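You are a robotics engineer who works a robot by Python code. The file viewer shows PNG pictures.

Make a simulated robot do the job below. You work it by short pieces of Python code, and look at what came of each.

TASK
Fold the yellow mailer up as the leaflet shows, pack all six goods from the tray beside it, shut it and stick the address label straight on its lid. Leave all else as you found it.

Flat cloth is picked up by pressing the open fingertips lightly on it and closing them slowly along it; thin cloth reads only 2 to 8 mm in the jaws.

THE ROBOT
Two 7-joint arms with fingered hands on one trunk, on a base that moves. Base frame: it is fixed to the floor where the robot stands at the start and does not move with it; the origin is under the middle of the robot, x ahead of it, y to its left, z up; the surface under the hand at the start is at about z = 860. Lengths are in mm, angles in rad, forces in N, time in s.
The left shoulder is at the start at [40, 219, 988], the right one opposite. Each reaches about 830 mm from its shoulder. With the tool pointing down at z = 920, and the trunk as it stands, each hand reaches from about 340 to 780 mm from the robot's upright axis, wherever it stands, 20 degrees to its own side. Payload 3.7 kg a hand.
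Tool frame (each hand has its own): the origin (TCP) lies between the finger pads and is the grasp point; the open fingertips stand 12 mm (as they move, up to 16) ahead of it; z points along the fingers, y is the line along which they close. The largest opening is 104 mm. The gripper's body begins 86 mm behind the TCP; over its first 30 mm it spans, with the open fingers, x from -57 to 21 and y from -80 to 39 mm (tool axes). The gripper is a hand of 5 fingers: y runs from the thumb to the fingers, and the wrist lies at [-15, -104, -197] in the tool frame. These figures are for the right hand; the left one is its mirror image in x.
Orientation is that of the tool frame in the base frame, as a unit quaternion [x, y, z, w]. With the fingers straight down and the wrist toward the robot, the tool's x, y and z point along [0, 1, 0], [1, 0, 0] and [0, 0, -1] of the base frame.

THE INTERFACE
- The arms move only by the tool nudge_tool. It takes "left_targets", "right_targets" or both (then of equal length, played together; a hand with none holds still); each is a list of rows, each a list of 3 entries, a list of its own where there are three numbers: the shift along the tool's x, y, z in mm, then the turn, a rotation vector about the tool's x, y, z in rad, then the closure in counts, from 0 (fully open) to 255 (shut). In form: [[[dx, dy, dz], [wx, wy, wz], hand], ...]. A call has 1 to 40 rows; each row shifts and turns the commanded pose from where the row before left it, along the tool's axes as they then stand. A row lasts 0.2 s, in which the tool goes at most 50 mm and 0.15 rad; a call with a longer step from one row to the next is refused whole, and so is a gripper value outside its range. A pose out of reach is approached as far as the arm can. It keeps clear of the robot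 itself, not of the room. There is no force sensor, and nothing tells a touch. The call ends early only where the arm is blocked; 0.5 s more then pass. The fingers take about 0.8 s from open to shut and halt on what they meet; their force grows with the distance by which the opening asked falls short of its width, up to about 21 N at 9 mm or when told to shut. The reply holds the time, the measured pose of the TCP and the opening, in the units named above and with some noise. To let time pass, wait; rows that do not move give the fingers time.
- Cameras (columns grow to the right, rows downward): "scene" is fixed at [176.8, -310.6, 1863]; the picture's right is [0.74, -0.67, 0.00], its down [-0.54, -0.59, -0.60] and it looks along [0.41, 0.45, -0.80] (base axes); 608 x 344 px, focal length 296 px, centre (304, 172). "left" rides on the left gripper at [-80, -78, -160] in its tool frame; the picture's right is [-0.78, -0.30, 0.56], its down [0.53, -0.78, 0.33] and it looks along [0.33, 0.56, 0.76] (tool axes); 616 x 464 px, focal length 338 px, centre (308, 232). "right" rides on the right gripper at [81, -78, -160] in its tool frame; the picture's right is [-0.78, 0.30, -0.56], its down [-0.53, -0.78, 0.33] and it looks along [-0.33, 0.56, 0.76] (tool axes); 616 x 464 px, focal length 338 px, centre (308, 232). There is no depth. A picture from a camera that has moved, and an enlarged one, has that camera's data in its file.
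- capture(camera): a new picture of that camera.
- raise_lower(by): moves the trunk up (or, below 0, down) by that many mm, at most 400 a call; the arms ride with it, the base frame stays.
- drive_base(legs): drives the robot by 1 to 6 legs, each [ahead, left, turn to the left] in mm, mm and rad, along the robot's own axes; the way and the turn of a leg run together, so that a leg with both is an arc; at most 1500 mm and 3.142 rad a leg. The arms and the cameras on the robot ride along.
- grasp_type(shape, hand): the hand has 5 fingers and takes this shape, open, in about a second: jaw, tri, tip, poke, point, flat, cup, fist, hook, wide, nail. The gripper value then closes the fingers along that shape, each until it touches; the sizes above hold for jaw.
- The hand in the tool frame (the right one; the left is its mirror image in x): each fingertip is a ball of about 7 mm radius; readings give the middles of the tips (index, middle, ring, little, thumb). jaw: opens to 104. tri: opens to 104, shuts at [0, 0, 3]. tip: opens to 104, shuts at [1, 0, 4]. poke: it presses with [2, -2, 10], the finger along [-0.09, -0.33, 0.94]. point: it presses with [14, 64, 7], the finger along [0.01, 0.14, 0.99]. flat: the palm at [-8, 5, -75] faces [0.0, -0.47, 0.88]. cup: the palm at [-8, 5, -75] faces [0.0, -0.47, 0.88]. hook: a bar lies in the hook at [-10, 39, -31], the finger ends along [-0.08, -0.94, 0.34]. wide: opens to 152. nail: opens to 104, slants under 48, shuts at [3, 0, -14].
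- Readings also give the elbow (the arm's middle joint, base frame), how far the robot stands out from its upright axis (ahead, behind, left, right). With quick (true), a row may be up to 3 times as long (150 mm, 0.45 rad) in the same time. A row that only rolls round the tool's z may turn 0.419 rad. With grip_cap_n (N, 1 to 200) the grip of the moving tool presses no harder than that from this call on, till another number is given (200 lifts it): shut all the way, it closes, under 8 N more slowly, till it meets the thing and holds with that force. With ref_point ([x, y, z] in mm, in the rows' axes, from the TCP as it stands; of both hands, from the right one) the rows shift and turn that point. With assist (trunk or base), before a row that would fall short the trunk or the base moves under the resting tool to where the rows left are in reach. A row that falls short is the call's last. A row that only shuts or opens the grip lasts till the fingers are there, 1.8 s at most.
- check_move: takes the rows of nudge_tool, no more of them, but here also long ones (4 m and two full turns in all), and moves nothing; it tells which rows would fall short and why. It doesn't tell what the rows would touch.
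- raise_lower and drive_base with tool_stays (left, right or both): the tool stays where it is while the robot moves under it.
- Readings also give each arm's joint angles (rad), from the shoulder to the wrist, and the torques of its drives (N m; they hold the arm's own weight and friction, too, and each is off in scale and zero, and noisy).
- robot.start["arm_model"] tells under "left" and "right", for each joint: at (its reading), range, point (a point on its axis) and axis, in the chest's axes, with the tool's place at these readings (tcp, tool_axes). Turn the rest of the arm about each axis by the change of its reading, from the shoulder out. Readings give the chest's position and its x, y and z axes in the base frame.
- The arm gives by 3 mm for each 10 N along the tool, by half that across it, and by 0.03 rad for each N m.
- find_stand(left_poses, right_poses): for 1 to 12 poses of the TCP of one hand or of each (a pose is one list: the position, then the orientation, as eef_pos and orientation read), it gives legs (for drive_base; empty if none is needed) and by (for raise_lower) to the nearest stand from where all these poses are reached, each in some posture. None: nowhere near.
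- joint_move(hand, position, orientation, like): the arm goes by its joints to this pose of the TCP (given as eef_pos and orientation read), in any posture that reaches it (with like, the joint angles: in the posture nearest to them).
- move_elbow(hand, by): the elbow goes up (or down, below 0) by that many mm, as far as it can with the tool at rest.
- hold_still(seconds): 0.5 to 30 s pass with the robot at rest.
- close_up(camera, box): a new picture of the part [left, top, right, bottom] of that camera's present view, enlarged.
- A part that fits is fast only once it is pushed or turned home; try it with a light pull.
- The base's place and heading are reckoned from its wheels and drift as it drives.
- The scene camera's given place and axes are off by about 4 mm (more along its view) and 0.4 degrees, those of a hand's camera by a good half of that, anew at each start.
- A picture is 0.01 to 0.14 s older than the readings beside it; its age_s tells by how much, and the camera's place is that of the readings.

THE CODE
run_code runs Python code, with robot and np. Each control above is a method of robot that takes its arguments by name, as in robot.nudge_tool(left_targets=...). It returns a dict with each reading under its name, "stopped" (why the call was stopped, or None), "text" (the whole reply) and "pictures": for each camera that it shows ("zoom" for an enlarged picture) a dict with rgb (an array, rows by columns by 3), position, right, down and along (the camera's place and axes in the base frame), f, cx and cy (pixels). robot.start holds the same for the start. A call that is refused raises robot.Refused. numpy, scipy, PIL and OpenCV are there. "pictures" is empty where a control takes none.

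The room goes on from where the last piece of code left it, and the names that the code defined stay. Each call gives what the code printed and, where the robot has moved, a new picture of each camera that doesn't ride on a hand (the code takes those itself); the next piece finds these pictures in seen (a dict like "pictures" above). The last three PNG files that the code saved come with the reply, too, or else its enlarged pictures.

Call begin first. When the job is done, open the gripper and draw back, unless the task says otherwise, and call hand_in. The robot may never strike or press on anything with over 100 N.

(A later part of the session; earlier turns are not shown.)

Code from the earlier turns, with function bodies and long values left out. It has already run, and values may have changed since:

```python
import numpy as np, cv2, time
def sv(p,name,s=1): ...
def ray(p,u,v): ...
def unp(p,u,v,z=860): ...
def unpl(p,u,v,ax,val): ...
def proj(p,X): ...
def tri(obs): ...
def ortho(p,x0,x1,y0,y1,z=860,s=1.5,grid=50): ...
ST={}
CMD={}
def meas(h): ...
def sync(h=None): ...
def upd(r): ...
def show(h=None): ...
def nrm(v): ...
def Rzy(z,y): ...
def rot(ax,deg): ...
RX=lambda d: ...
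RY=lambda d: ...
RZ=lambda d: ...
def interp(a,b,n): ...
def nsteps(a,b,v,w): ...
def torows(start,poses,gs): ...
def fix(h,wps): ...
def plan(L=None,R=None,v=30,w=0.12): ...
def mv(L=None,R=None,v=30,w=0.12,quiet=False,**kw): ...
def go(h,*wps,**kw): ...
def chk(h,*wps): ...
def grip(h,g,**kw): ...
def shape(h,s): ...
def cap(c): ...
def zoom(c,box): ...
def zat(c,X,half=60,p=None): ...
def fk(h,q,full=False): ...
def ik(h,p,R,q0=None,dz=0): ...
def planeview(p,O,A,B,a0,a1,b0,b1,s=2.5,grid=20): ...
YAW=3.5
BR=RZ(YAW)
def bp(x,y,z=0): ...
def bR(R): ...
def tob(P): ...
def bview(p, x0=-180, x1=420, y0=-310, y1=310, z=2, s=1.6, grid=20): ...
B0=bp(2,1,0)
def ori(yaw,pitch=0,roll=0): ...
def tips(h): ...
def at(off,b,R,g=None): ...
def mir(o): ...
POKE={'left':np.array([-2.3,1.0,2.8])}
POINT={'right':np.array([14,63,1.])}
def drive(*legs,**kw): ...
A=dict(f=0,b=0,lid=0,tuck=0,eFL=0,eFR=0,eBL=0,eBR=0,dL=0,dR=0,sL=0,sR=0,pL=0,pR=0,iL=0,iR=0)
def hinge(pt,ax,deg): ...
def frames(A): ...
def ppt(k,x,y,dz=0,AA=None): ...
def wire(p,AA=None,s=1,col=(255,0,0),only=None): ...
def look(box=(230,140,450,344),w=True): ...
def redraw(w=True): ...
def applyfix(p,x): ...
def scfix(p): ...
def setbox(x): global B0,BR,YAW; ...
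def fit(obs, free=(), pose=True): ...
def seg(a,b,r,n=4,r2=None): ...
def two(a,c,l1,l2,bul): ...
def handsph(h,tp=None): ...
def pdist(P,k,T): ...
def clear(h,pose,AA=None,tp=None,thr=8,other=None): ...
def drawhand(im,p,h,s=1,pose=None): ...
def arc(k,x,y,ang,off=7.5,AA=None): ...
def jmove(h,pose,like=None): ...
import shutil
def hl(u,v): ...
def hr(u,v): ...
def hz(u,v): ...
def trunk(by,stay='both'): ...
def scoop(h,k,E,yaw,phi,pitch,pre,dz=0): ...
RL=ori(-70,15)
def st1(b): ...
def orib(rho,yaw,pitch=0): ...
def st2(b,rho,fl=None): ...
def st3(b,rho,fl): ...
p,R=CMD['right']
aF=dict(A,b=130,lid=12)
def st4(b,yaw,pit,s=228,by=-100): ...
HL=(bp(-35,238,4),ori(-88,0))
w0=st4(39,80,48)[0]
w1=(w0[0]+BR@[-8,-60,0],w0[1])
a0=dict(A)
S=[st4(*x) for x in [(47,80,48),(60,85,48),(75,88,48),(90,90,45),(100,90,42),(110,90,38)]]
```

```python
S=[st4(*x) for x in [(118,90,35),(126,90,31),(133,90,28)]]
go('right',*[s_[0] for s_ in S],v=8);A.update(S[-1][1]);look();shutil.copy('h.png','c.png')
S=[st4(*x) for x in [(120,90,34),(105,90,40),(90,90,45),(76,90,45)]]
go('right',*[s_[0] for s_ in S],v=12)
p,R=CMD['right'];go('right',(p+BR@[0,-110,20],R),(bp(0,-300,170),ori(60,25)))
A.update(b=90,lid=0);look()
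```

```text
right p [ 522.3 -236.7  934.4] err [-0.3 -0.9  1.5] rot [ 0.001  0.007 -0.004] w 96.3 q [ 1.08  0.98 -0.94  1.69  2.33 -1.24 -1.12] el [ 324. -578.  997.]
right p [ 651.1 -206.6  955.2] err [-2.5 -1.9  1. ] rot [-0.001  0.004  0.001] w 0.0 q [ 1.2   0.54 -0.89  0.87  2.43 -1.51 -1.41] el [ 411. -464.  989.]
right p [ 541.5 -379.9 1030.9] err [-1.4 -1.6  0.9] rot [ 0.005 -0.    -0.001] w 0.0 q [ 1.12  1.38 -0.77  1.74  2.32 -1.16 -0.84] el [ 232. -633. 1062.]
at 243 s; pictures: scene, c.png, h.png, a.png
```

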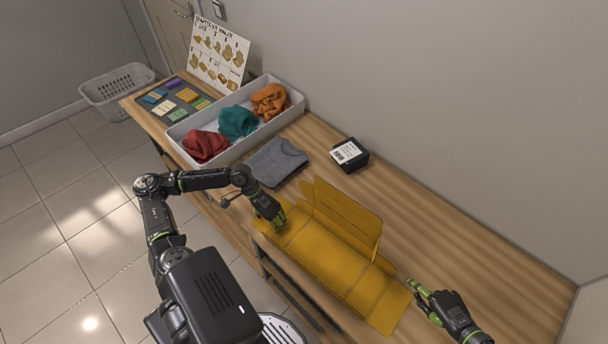

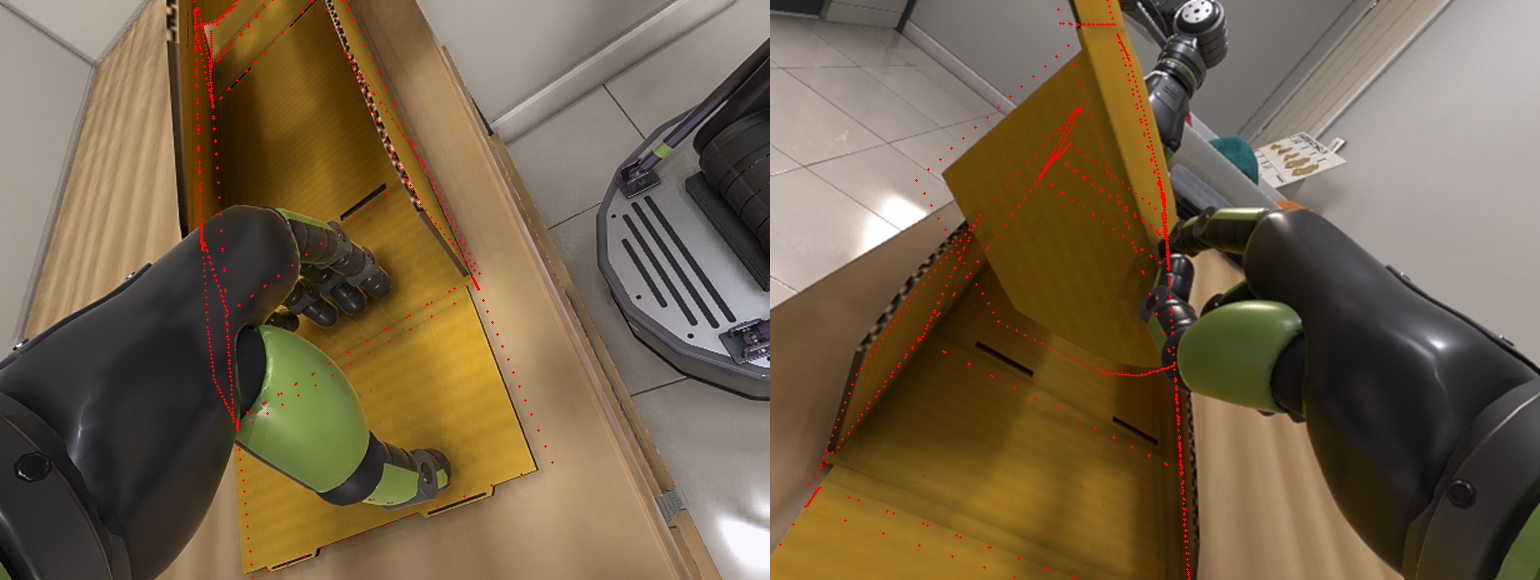

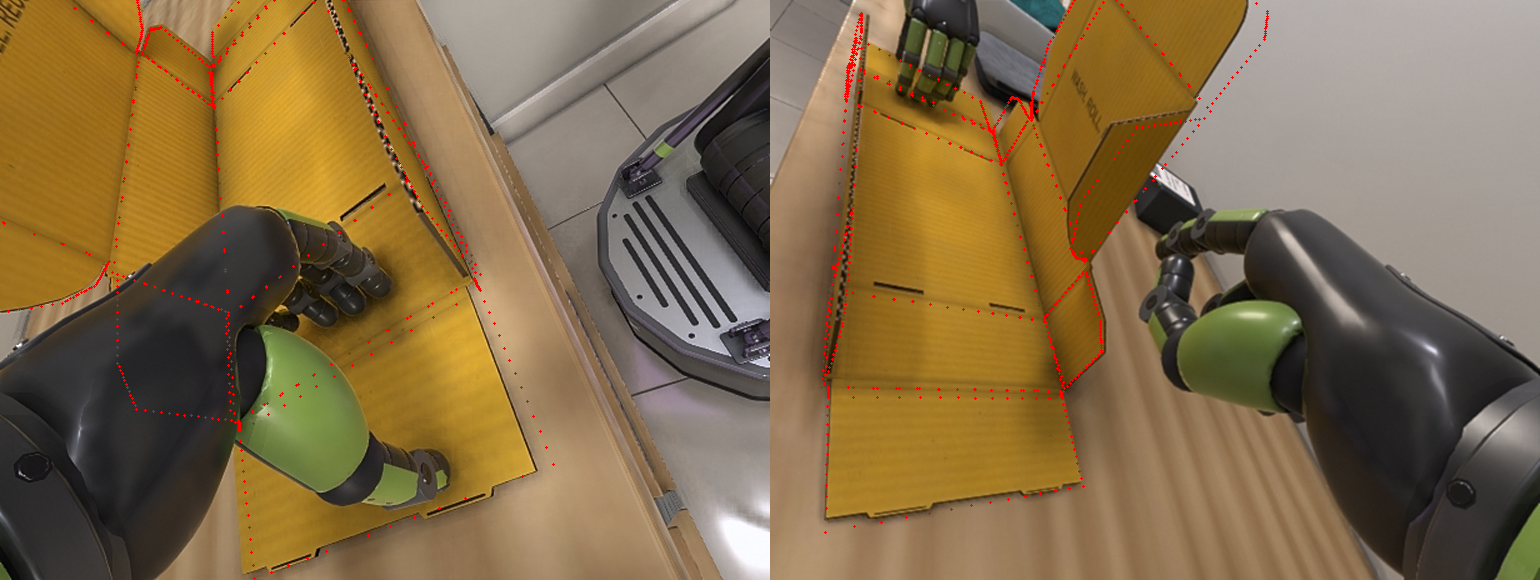

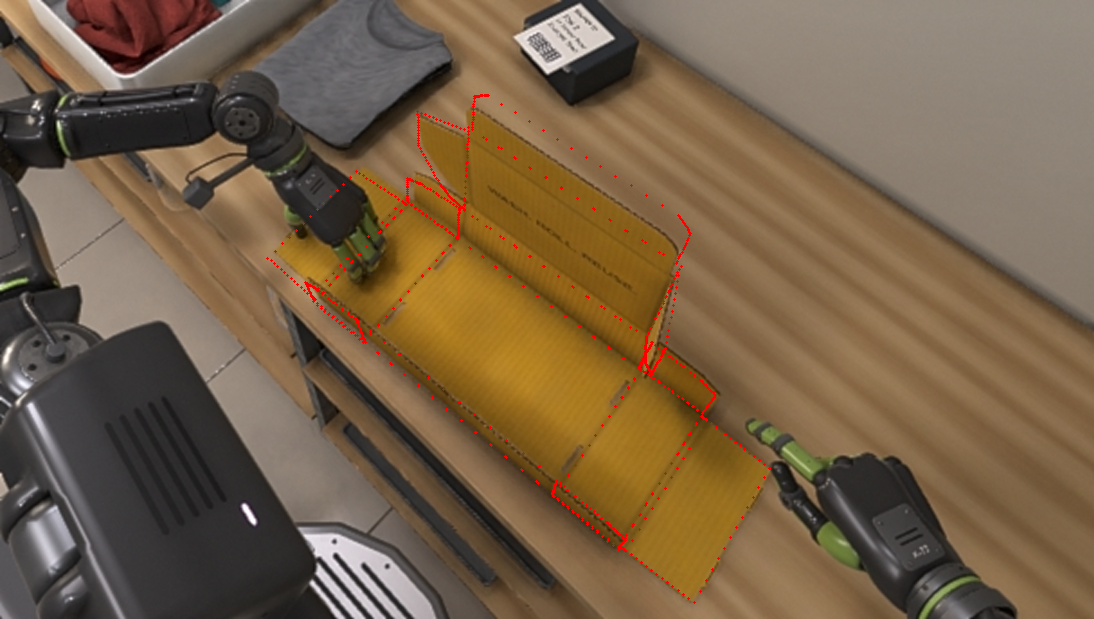

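```python
fit([hl(536,470)+('iL',-81,296),hl(243,573)+('iL',81,296),hl(363,202)+('base',-46,127.5),hr(825,518)+('iR',-81,-296),hr(1080,482)+('iR',81,-296),hr(899,288)+('base',-46,-127.5),hr(1006,307)+('base',46,-127.5),hr(1105,352)+('eBR',147,-212),hr(1113,124)+('dR',303,-192),hr(1197,102)+('lid',335,-123.5),hl(407,205)+('eFL',-147,212),hz(421,114)+('dL',303,192)],free=['b','lid','dR','f'])
def earpose(h,k,ang,yaw,pit,rad=60,hh=45):
    s=1 if k[2]=='L' else -1;fr=k[1]=='F';a=dict(A);a[k]=ang
    return at(POINT[h],ppt(k,(-1 if fr else 1)*(86.5+hh),s*(131+rad),-8.5,a),ori(yaw,pit)),a
SF=[earpose('right','eFR',*x) for x in [(-15,55,25),(0,55,25),(25,55,25),(50,60,25),(75,70,25),(90,75,25),(105,80,25)]]
SB=[earpose('right','eBR',*x) for x in [(-15,88,25),(0,88,25),(25,88,25),(50,88,25),(75,88,25),(90,88,25),(105,88,25)]]
for w_,a in SF+SB: print(tob(w_[0]).round(),clear('right',w_,a))
print(chk('right',*[s_[0] for s_ in SF])[:200]);print(chk('right',*[s_[0] for s_ in SB])[:200])
```

```text
fit [501.2 -81.7] 7.96 {'b': np.float64(88.1), 'lid': np.float64(8.1), 'dR': np.float64(71.2), 'f': np.float64(84.0)} res [ 1.7  1.4  2.2  4.6 -0.2  3.3  0.2 10.5  2.7  4.7 -1.2  4.6  0.5  3.8 -0.5  1.9 -0.5  0.4  1.6  1.6  4.6  7.7 -3.5  1.7]
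[-136. -242.   17.] eFR:f0-1
[-121. -246.   18.] eFR:f00
[ -95. -244.   21.] eFR:f02
[ -67. -233.   23.] eFR:f02
[ -42. -214.   25.] eFR:f02
[ -33. -199.   25.] eFR:f02
[ -27. -183.   25.] eFR:f01
[ 124. -245.   19.] eBR:f0-1
[ 109. -249.   19.] eBR:f00
[  83. -247.   20.] eBR:f01
[  60. -234.   21.] eBR:f01
[  44. -213.   21.] eBR:f02
[  40. -198.   21.] eBR:f02
[  40. -182.   21.] eBR:f02
every row is in reach
right fingertips at the last pose, as now bent (base frame): [[487.0, -210.0, 913.0], [507.0, -298.0, 936.0], [522.0, -304.0, 940.0], [534.0, -305.0, 944.0], [481.0, -250.0, 925.
every row is in reach
right fingertips at the last pose, as now bent (base frame): [[545.0, -202.0, 909.0], [578.0, -286.0, 931.0], [594.0, -289.0, 936.0], [606.0, -289.0, 940.0], [545.0, -242.0, 920.
at 243 s; pictures: scene
```

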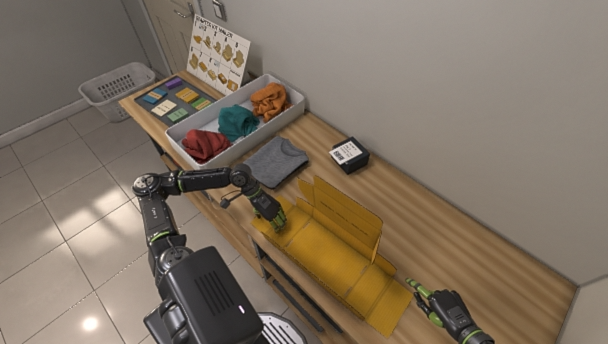

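```python
w0=SF[0][0]
go('right',(w0[0]+BR@[-10,-50,90],w0[1]),(w0[0]+BR@[-10,-20,0],w0[1]),w0)
go('right',*[s_[0] for s_ in SF[1:]],v=12)
A['eFR']=105;look();shutil.copy('h.png','c.png')
p,R=CMD['right'];go('right',(p+BR@[5,-80,10],R),v=20)
A['eFR']=85;look()
```

```text
right p [ 398.4 -341.   877.3] err [-1.5 -0.7  0.6] rot [-0.     0.003  0.001] w 0.0 q [ 1.09  1.86 -1.46  2.36  2.57 -0.49 -1.36] el [  93. -644. 1115.]
right p [ 498.2 -267.4  886.8] err [-1.2 -0.8  1.3] rot [ 0.003 -0.004 -0.002] w 96.0 q [ 1.14  1.24 -1.24  1.89  2.39 -0.93 -1.21] el [ 270. -620. 1032.]
right p [ 515.4 -347.5  896.6] err [-0.  -2.4  1.1] rot [ 0.003 -0.004 -0.002] w 96.0 q [ 1.17  1.32 -1.23  1.7   2.52 -1.15 -1.38] el [ 250. -626. 1047.]
at 252 s; pictures: scene, c.png, h.png, a.png
```

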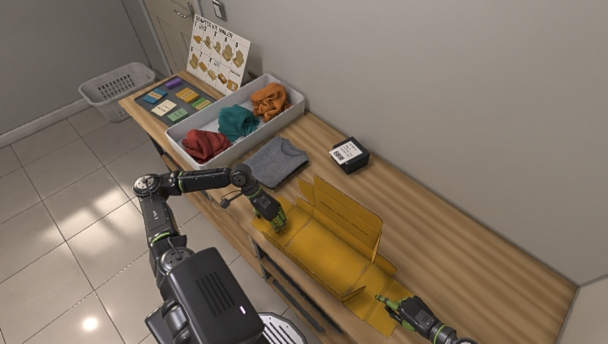

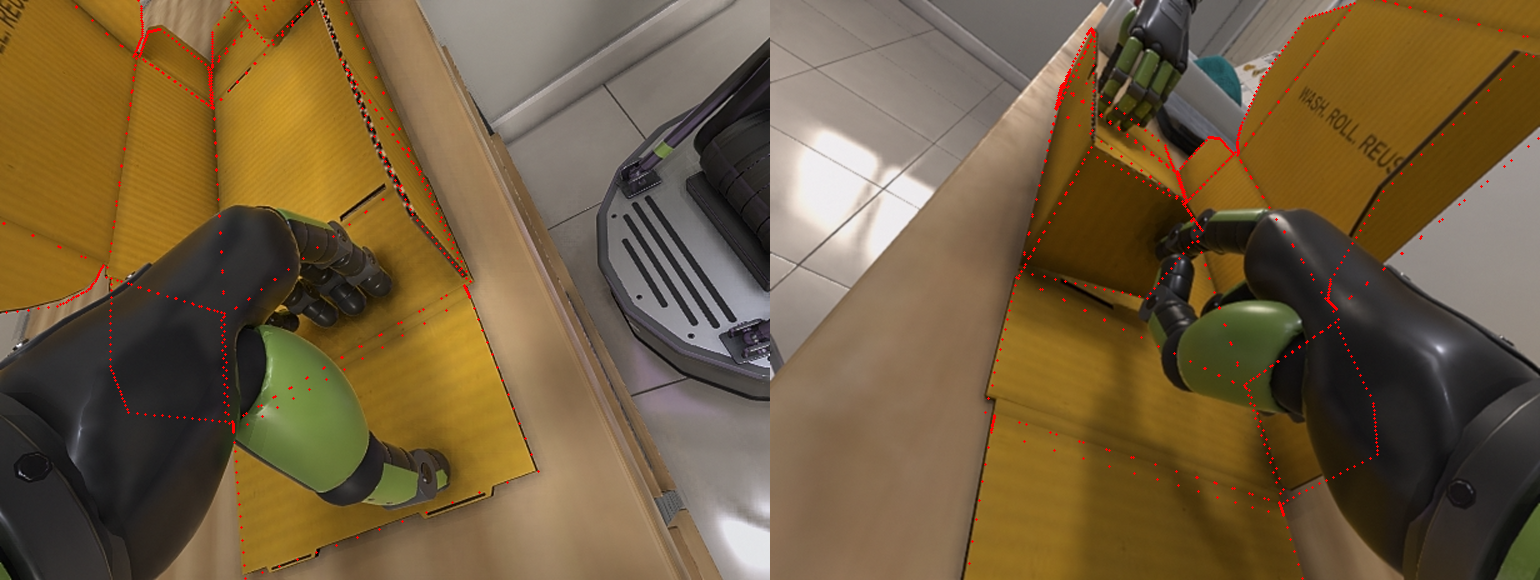

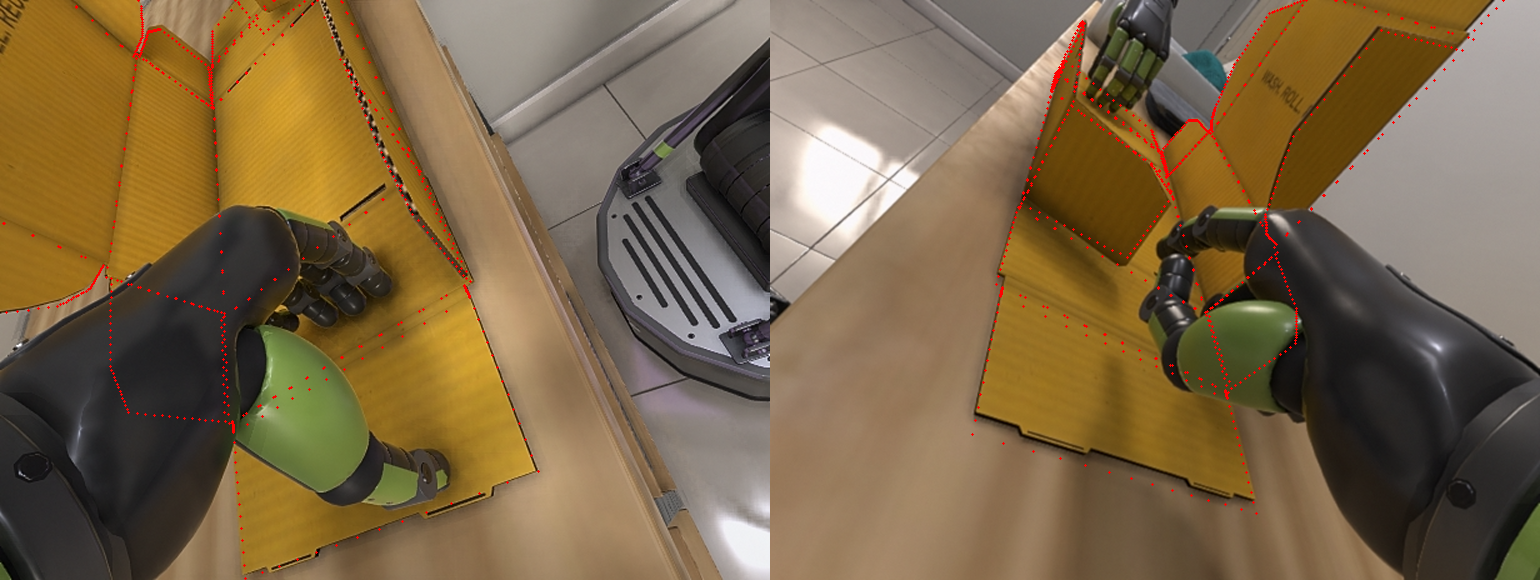

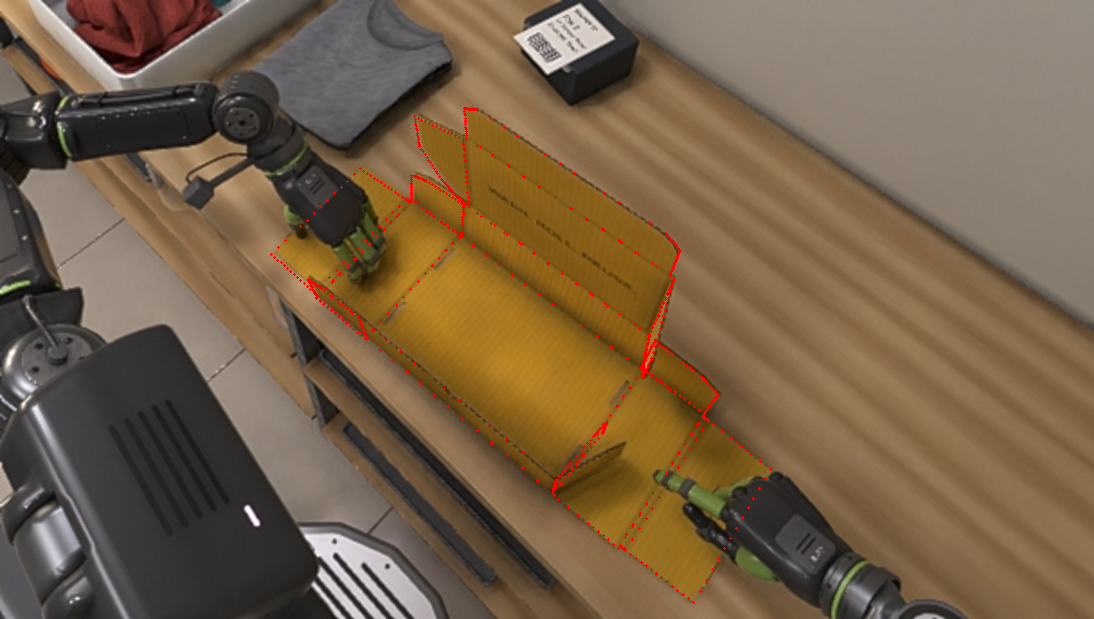

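```python
A['eFR']=63
SF=[earpose('right','eFR',*x) for x in [(55,65,25),(75,70,25),(90,75,25),(105,82,25),(118,88,25),(128,92,25)]]
for w_,a in SF[-2:]: print(clear('right',w_,a))
go('right',*[s_[0] for s_ in SF],v=12)
go('right',SF[3][0],SF[1][0],v=20);p,R=CMD['right'];A['eFR']=88
SB=[earpose('right','eBR',*x) for x in [(-15,88,25),(0,88,25),(25,88,25),(50,88,25),(75,88,25),(90,88,25),(105,86,25),(118,84,25),(128,82,25)]]
for w_,a in SB[-3:]: print(clear('right',w_,a))
w0=SB[0][0]
go('right',(p+BR@[0,-90,10],R),(w0[0]+BR@[0,-55,10],w0[1]),w0)
go('right',*[s_[0] for s_ in SB[1:]],v=12)
go('right',SB[6][0],SB[4][0],v=20);p,R=CMD['right']
go('right',(p+BR@[0,-70,20],R),(bp(-20,-270,130),ori(70,10)));A['eBR']=88;look()
```

```text
eFR:f01
eFR:f01
right p [ 499.  -241.3  885.8] err [-1.5 -0.2  1.1] rot [0.003 0.002 0.005] w 0.0 q [ 1.18  1.08 -1.24  1.76  2.4  -1.11 -1.29] el [ 309. -590. 1023.]
right p [ 485.8 -301.3  886.5] err [-3.3 -2.1  1.5] rot [0.002 0.003 0.002] w 0.0 q [ 1.06  1.41 -1.22  2.    2.41 -0.79 -1.18] el [ 220. -633. 1056.]
eBR:f00
eBR:f01
eBR:f01 dR:f05
right p [ 656.9 -309.6  878.9] err [-0.9 -2.6  0.3] rot [-0.    -0.    -0.002] w 0.0 q [ 1.31  0.7  -1.22  0.81  2.38 -1.54 -1.56] el [ 399. -503. 1023.]
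right p [ 563.  -234.6  882.8] err [-1.5 -0.5  1.6] rot [-0.001  0.006  0.002] w 0.0 q [ 1.21  0.98 -1.25  1.6   2.35 -1.02 -1.21] el [ 335. -573. 1018.]
right p [ 574.1 -287.3  881.8] err [-0.6 -1.   0.5] rot [ 0.006  0.006 -0.002] w 96.2 q [ 1.21  0.98 -1.23  1.4   2.43 -1.27 -1.39] el [ 334. -571. 1020.]
right p [ 518.7 -351.1  992.9] err [-0.1  0.8  2.9] rot [ 0.003  0.002 -0.001] w 96.2 q [ 1.49  1.29 -1.18  1.81  2.19 -1.28 -0.77] el [ 261. -622. 1080.]
at 267 s; pictures: scene, h.png, a.png
```

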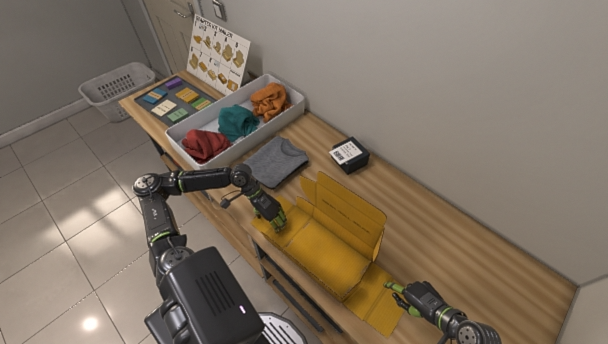

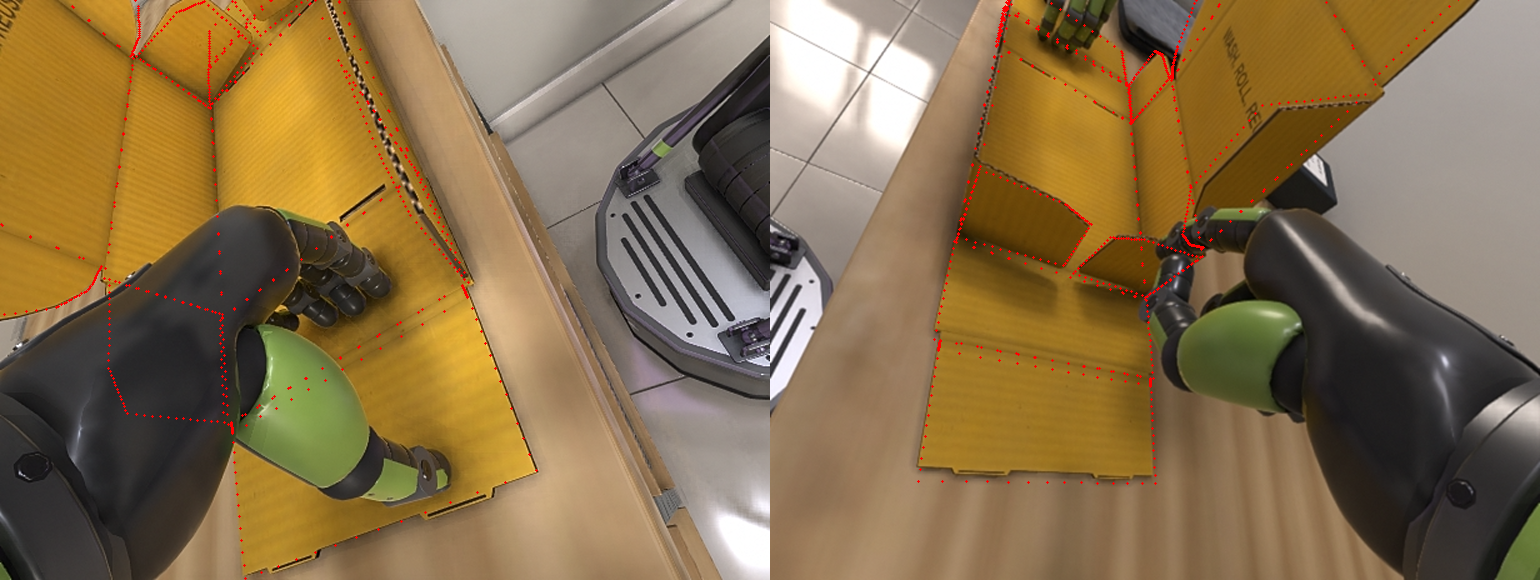

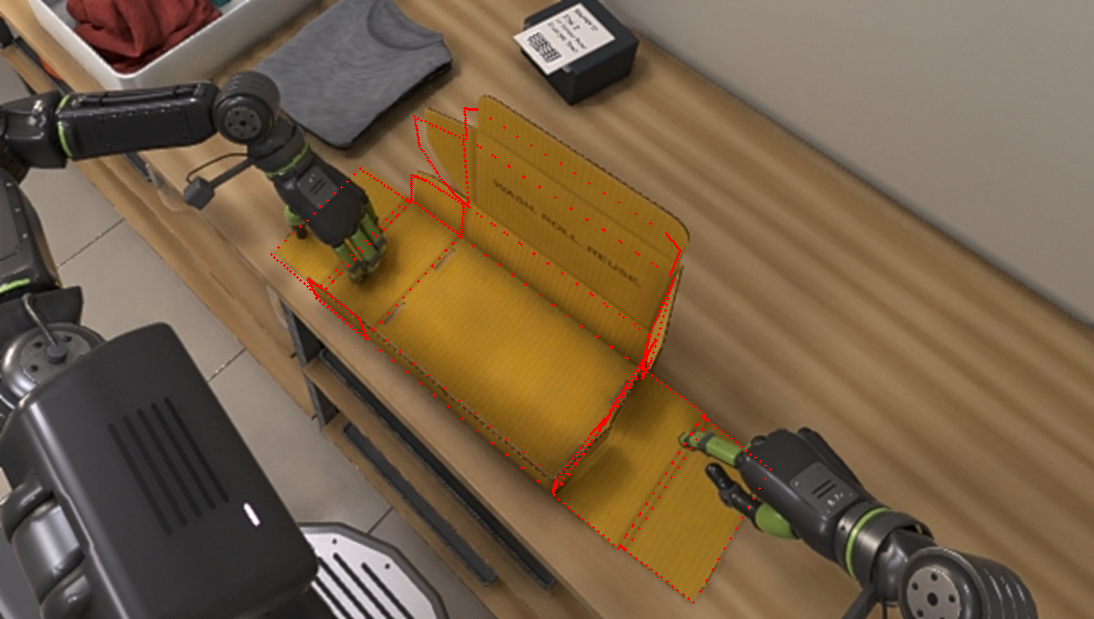

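```python
A.update(b=85,lid=6,eFR=85,eBR=85)
shape('right','jaw');grip('right',70)
HR=(bp(-20,-236,4),ori(88,0))
go('right',(bp(-20,-236,60),HR[1]),(bp(-20,-236,18),HR[1]));go('right',HR,v=5)
go('left',(bp(-35,238,40),HL[1]),(bp(-40,270,130),ori(-70,15)),v=20)
shape('left','point');POINT['left']=np.array(ST['left_fingertips'][0]);print(POINT['left'])
SF=[earpose('left','eFL',a_,-y_,p_) for a_,y_,p_ in [(-15,55,25),(0,55,25),(25,55,25),(50,60,25),(75,70,25),(90,75,25),(105,82,25),(118,88,25),(129,92,25)]]
SB=[earpose('left','eBL',a_,-y_,p_) for a_,y_,p_ in [(-15,88,25),(0,88,25),(25,88,25),(50,88,25),(75,88,25),(90,88,25),(105,86,25),(118,84,25),(129,82,25)]]
for w_,a in SF+SB: print(tob(w_[0]).round(),clear('left',w_,a))
w0=SF[0][0]
print(chk('left',(w0[0]+BR@[-10,50,90],w0[1]),(w0[0]+BR@[-10,20,0],w0[1]),*[s_[0] for s_ in SF])[:200]);print(chk('left',*[s_[0] for s_ in SB])[:200])
look()
```

```text
right p [ 513.4 -318.8  878.3] err [-0.7 -0.6  0.3] rot [-0.     0.002 -0.002] w 76.0 q [ 1.35  1.12 -1.3   1.8   2.03 -1.3  -1.  ] el [ 310. -599. 1051.]
right p [ 513.3 -317.8  873.7] err [-0.8  0.4  9.7] rot [ 0.006 -0.006 -0.002] w 74.6 q [ 1.34  1.12 -1.3   1.79  2.03 -1.28 -1.02] el [ 308. -598. 1048.]
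left p [419.2 181.3 991.6] err [-5.   1.1  1.6] rot [-0.002 -0.005  0.006] w 76.7 q [ 1.19  1.63 -0.94  2.1   2.3  -1.05 -0.74] el [  95.  423. 1092.]
[-14.4  66.3  -2. ]
[-137.  244.   14.] eFL:f0-2
[-122.  248.   16.] eFL:f0-1
[-96. 246.  18.] eFL:f00
[-68. 235.  21.] eFL:f00
[-42. 215.  22.] eFL:f00
[-33. 200.  23.] eFL:f00
[-25. 184.  23.] eFL:f00
[-22. 170.  22.] eFL:f00
[-23. 159.  22.] eFL:f00
[126. 246.  14.] eBL:f0-2
[111. 251.  16.] eBL:f0-1
[ 85. 249.  18.] eBL:f00
[ 62. 236.  20.] eBL:f00
[ 47. 214.  21.] eBL:f00
[ 43. 199.  22.] eBL:f00
[ 41. 184.  22.] eBL:f01
[ 42. 171.  21.] eBL:f01
[ 45. 161.  21.] eBL:f00 dL:palm2
left hand would fall short: row 2, 3 (row 2: joint 4 at its end (1 is at the shoulder); short by 37.0 mm and 0.0 rad; another posture of the arm reaches the last pose; with assist the robot looks for 
every row is in reach
left fingertips at the last pose, as now bent (base frame): [[526.0, 24.0, 910.0], [524.0, 116.0, 924.0], [537.0, 125.0, 931.0], [548.0, 129.0, 931.0], [511.0, 62.0, 919.0]]
at 275 s; pictures: scene, h.png, a.png
```

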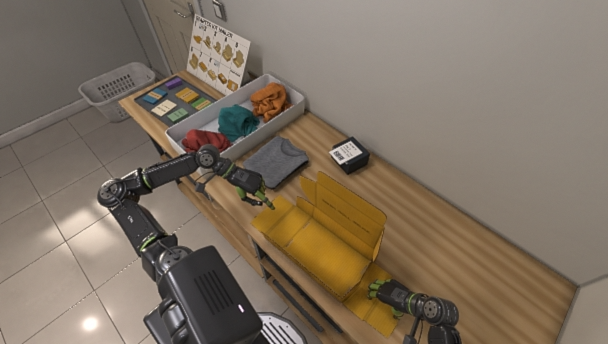

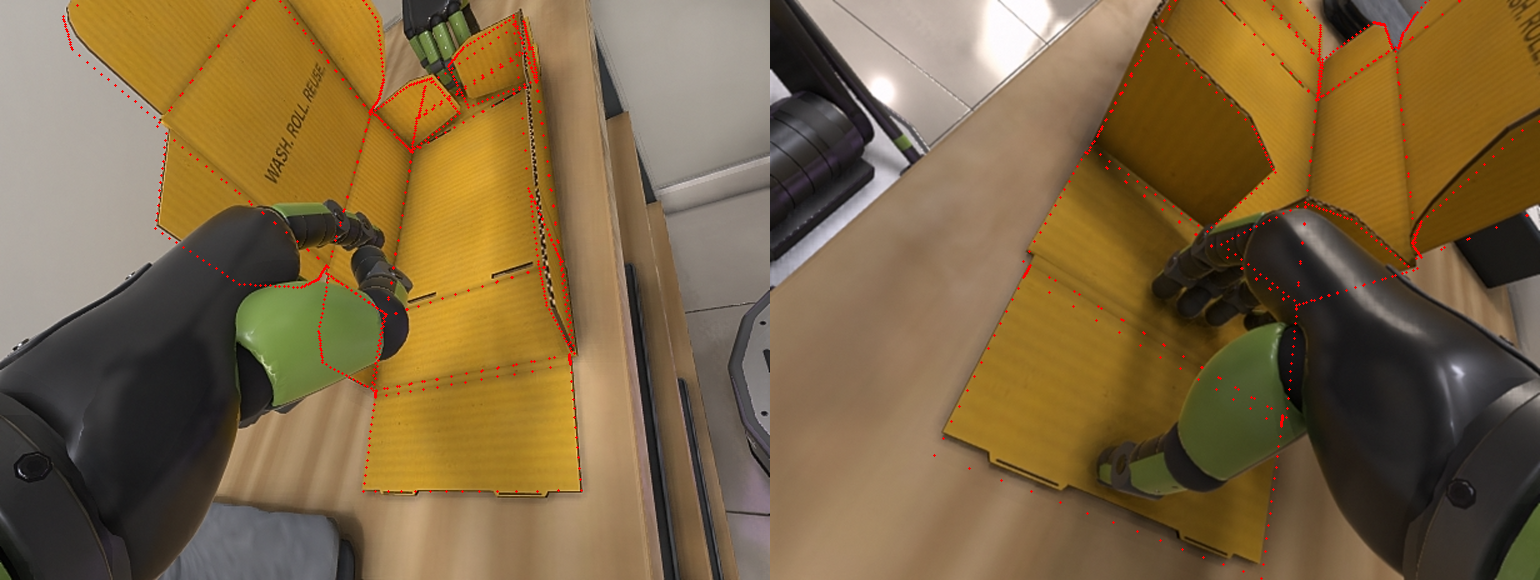

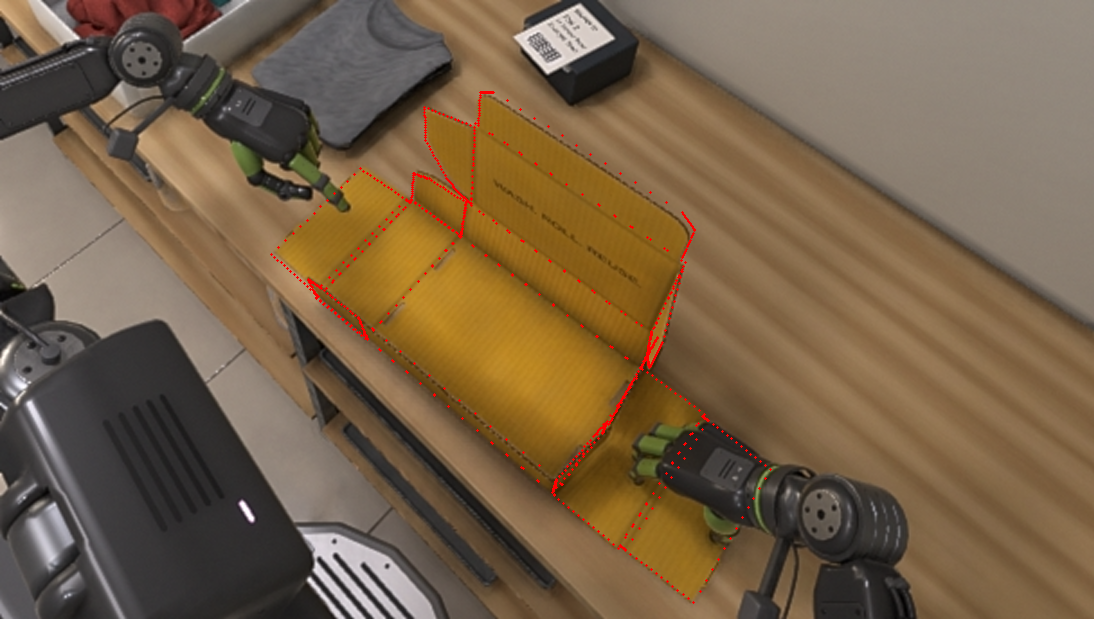

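```python
SF=[earpose('left','eFL',a_,-y_,p_) for a_,y_,p_ in [(-15,85,25),(0,85,25),(25,85,25),(50,85,25),(75,85,25),(90,85,25),(105,88,25),(118,90,25),(129,92,25)]]
for w_,a in SF[:4]: print(tob(w_[0]).round(),clear('left',w_,a))
w0=SF[0][0];pre=[(w0[0]+BR@[0,55,90],w0[1]),(w0[0]+BR@[0,45,0],w0[1]),w0]
t=chk('left',*pre,*[s_[0] for s_ in SF]);print(t[:200])
if t.startswith('every'):
    go('left',*pre);go('left',*[s_[0] for s_ in SF[1:]],v=12)
    go('left',SF[6][0],SF[4][0],v=20);p,R=CMD['left'];A['eFL']=85
    w0=SB[0][0]
    go('left',(p+BR@[0,80,20],R),(w0[0]+BR@[0,50,25],w0[1]),(w0[0]+[0,0,8],w0[1]))
    go('left',*[(s_[0][0]+[0,0,4],s_[0][1]) for s_ in SB[1:]],v=12)
    go('left',SB[6][0],SB[4][0],v=20);p,R=CMD['left']
    go('left',(p+BR@[0,70,20],R),(bp(-20,270,130),ori(-70,10)));A['eBL']=85;look()
```

```text
[-106.  247.   14.] eFL:f0-4
[-90. 251.  16.] eFL:f0-3
[-64. 249.  18.] eFL:f0-1
[-42. 236.  21.] eFL:f01
every row is in reach
left fingertips at the last pose, as now bent (base frame): [[448.0, 13.0, 911.0], [463.0, 103.0, 925.0], [477.0, 110.0, 931.0], [489.0, 113.0, 932.0], [440.0, 53.0, 919.0]]
left p [362.3 150.3 872.1] err [-0.1  2.  -1.8] rot [ 0.002 -0.002  0.006] w 0.3 q [ 1.06  1.71 -1.37  2.17  2.62 -0.86 -1.54] el [  71.  421. 1094.]
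left p [456.4  75.2 879.1] err [-0.   3.1 -2.7] rot [-0.006 -0.004 -0.001] w 0.3 q [ 1.2   1.25 -1.35  1.95  2.42 -0.9  -1.25] el [ 209.  407. 1043.]
left p [444.2 129.6 882. ] err [-0.9  2.  -0.2] rot [-0.001 -0.004 -0.002] w 0.3 q [ 1.14  1.44 -1.31  1.97  2.5  -0.89 -1.33] el [ 156.  423. 1057.]
left p [591.5 179.5 881.6] err [-0.8 -0.4 -0.8] rot [-0.003 -0.003  0.001] w 0.3 q [ 1.26  0.99 -1.27  1.18  2.47 -1.3  -1.46] el [ 279.  371. 1028.]
left p [523.   84.9 883.7] err [-0.2  1.5 -1.3] rot [-0.002  0.     0.003] w 0.3 q [ 1.21  1.17 -1.32  1.8   2.35 -0.82 -1.13] el [ 229.  399. 1034.]
left p [518.7 138.8 881.2] err [ 0.4  1.6 -0.2] rot [-0.    -0.007  0.006] w 0.3 q [ 1.21  1.2  -1.31  1.65  2.48 -1.05 -1.36] el [ 222.  404. 1034.]
left p [442.9 181.9 989.4] err [-1.1 -1.  -0.6] rot [-0.003 -0.007  0.003] w 0.3 q [ 1.43  1.5  -1.12  2.03  2.16 -1.16 -0.63] el [ 135.  421. 1082.]
at 295 s; pictures: scene, h.png, a.png
```

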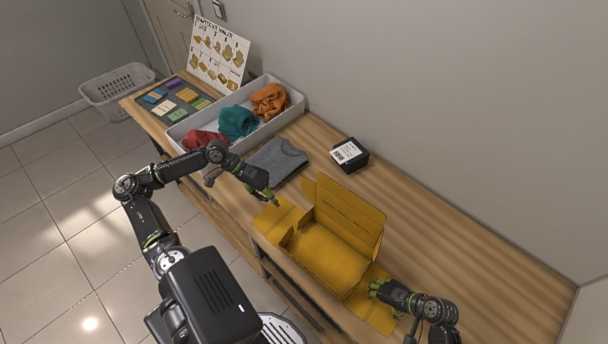

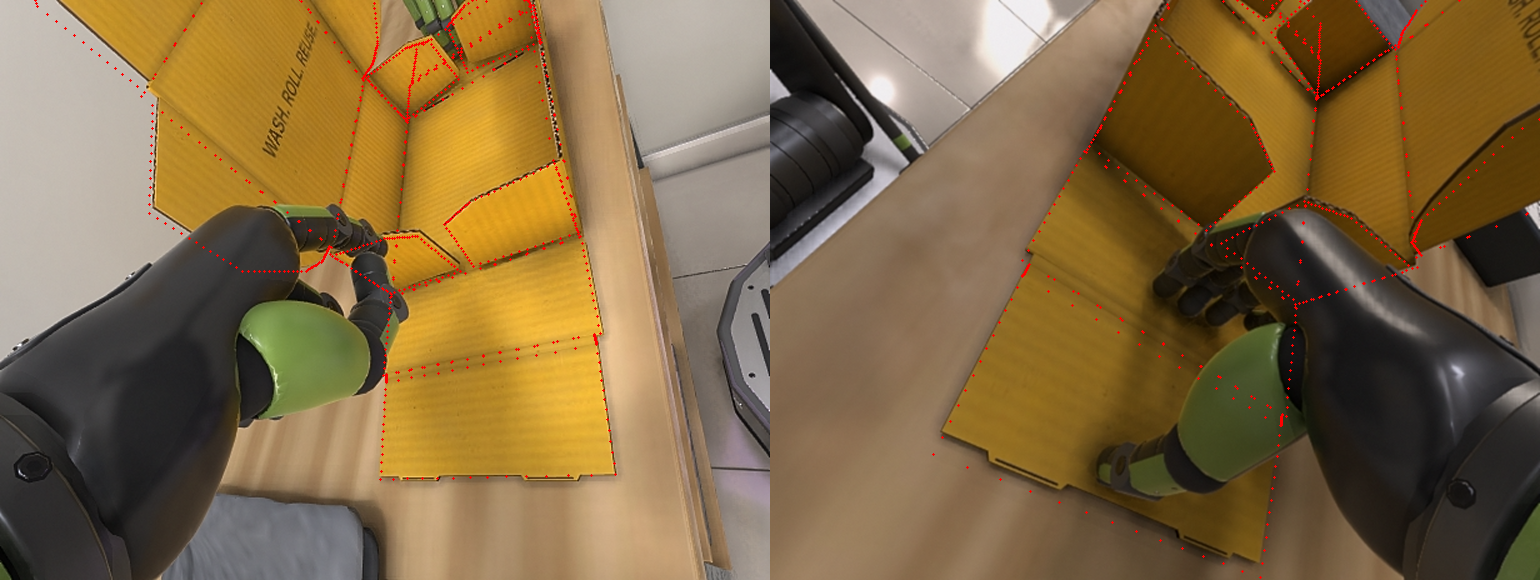

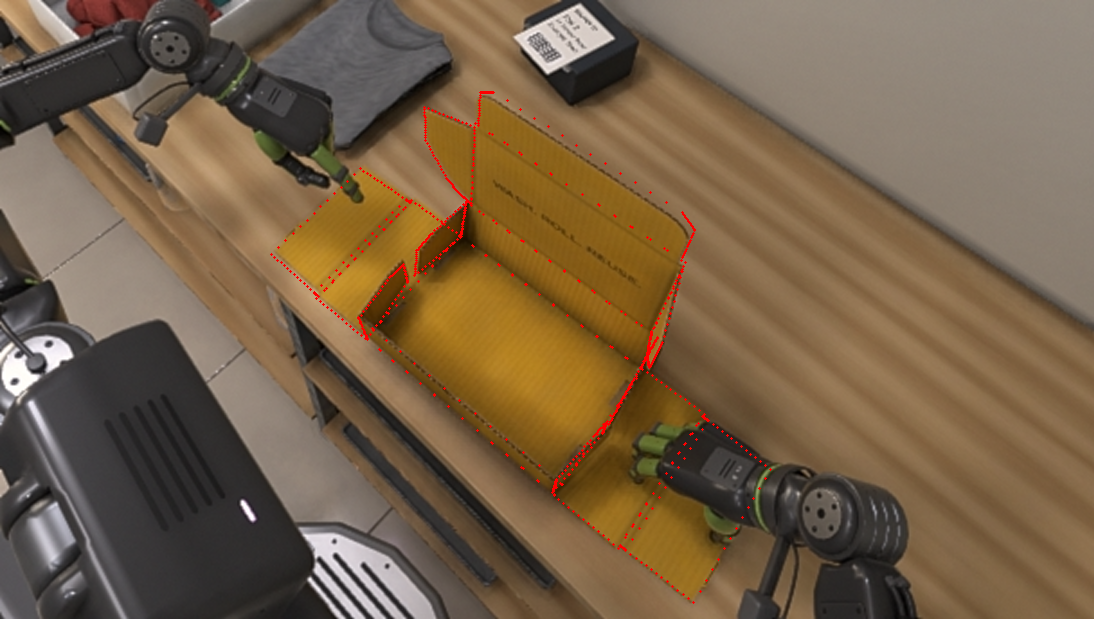

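```python
A.update(lid=7,b=85,dR=70)
go('right',(bp(-20,-236,40),HR[1]),v=10)
drive([-130,0,0])
go('right',(bp(-20,-236,40),HR[1]),(bp(-20,-236,18),HR[1]));go('right',(bp(-20,-236,7),HR[1]),v=5)
def drag(h,newc,newyaw,v=8):
    p,R=CMD[h];D=RZ(newyaw-YAW);c=np.array([newc[0],newc[1],860.])
    ok=go(h,(c+D@(p-B0),D@R),v=v,w=0.03);setbox([newc[0],newc[1],newyaw]);return ok
drag('right',(422,-85),3.5)
go('left',(bp(-20,260,150),ori(-70,10)))
look((220,150,440,344))
```

```text
right p [ 513.3 -318.7  901.3] err [-0.8 -0.5  1.3] rot [-0.002 -0.    -0.002] w 74.3 q [ 1.41  1.12 -1.3   1.8   2.06 -1.33 -0.97] el [ 308. -592. 1056.]
base [-43.9, -120.1, 0.058]
right p [ 516.2 -317.9  877.2] err [ 2.1  0.3 -0.8] rot [-0.002  0.002 -0.002] w 74.3 q [ 1.45  0.74 -1.34  1.13  2.04 -1.45 -1.25] el [ 268. -525. 1054.]
right p [ 516.1 -316.7  873.8] err [2.  1.5 6.8] rot [ 0.004 -0.006 -0.002] w 73.6 q [ 1.43  0.74 -1.34  1.13  2.04 -1.44 -1.26] el [ 264. -526. 1048.]
right p [ 419.7 -321.   873.1] err [3.3 0.8 6.1] rot [ 0.022 -0.014 -0.008] w 74.8 q [ 1.34  1.06 -1.29  1.7   2.   -1.25 -0.98] el [ 194. -597. 1046.]
left p [ 384.5  172.7 1008.9] err [-1.7 -0.6 -1.1] rot [-0.     0.004  0.   ] w 0.3 q [ 1.47  1.23 -1.09  1.72  2.12 -1.32 -0.69] el [  90.  398. 1077.]
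at 306 s; pictures: scene, h.png, a.png
```

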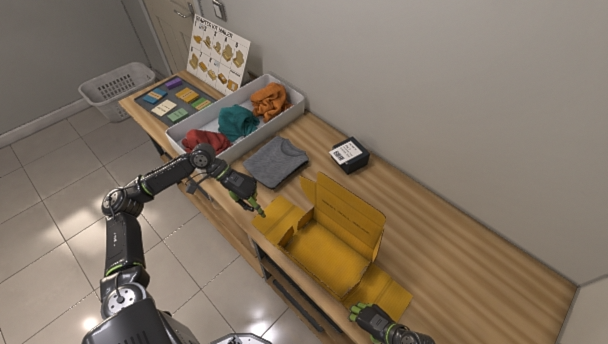

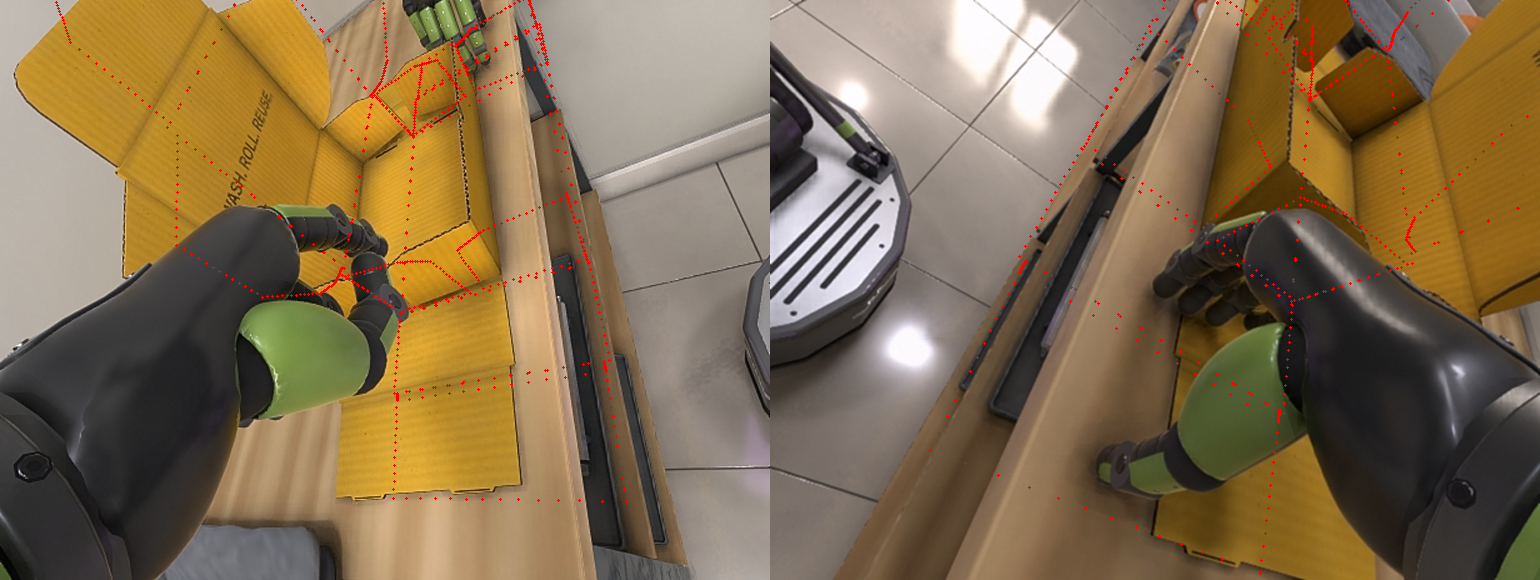

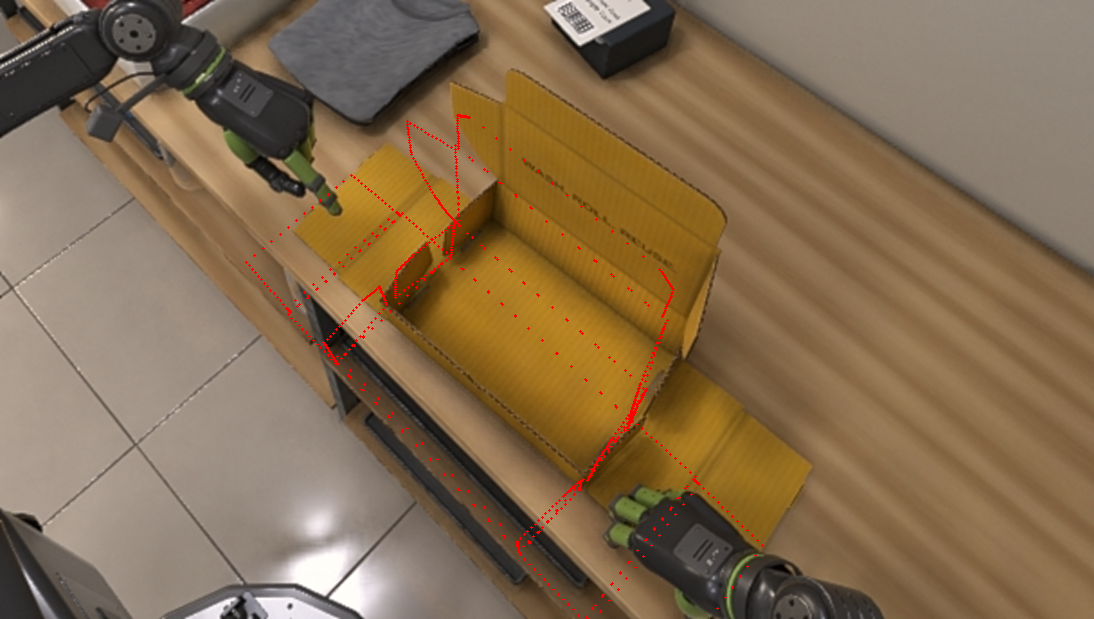

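```python
p,R=CMD['right'];go('right',(p+[0,0,40],R),(p+[0,0,150],R),v=20)
setbox([501.2,-81.7,7.96])
fit([hl(520,484)+('iL',-81,296),hl(337,497)+('iL',81,296),hz(812,465)+('iR',81,-296),hz(295,234)+('iL',-81,296),hl(472,222)+('f',-164.5,131),hr(1152,536)+('iR',-81,-296)],free=['f'])
RP=ori(0,7)
c=ppt('f',-86.5-45,8)
for z_ in (130,45): print(clear('right',(bp(c[0],c[1],z_),RP)))
go('right',(bp(c[0],-100,160),ori(30,5)),(bp(c[0],c[1],140),RP));go('right',(bp(*c),RP),v=15)
grip('right',255,grip_cap_n=10);print(ST['right_width'])
drag('right',(424,-85),4.0)
look((220,150,440,344))
```

```text
right p [ 418.6 -322.5 1018.5] err [ 2.2 -0.7  1.5] rot [-0.     0.002 -0.   ] w 75.4 q [ 1.64  0.99 -1.22  1.6   2.12 -1.55 -0.82] el [ 213. -583. 1098.]
fit [499.9 -80.1] 6.84 {'f': np.float64(80.0)} res [ 0.1  5.8 -1.7  4.9 -0.8  1.  -2.7 -1.7  0.2  0.8 -2.3  6.5]


right p [ 407.3  -84.  1001.1] err [ 2.  -0.6  1.1] rot [ 0.001 -0.002  0.001] w 75.4 q [ 1.89  0.34 -1.52  1.98  1.13 -1.6   1.58] el [ 306. -408. 1175.]
right p [406.3 -81.9 906.9] err [1.  1.5 1.1] rot [-0.003 -0.001 -0.005] w 75.4 q [ 1.72  0.33 -1.68  2.05  0.9  -1.55  1.71] el [ 314. -404. 1124.]
0.0
right p [333.5 -84.3 906.2] err [ 4.2 -0.7  0.4] rot [-0.     0.002 -0.   ] w 0.0 q [ 1.73  0.24 -1.65  2.24  0.96 -1.76  1.96] el [ 321. -376. 1123.]
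at 320 s; pictures: scene, h.png, a.png
```

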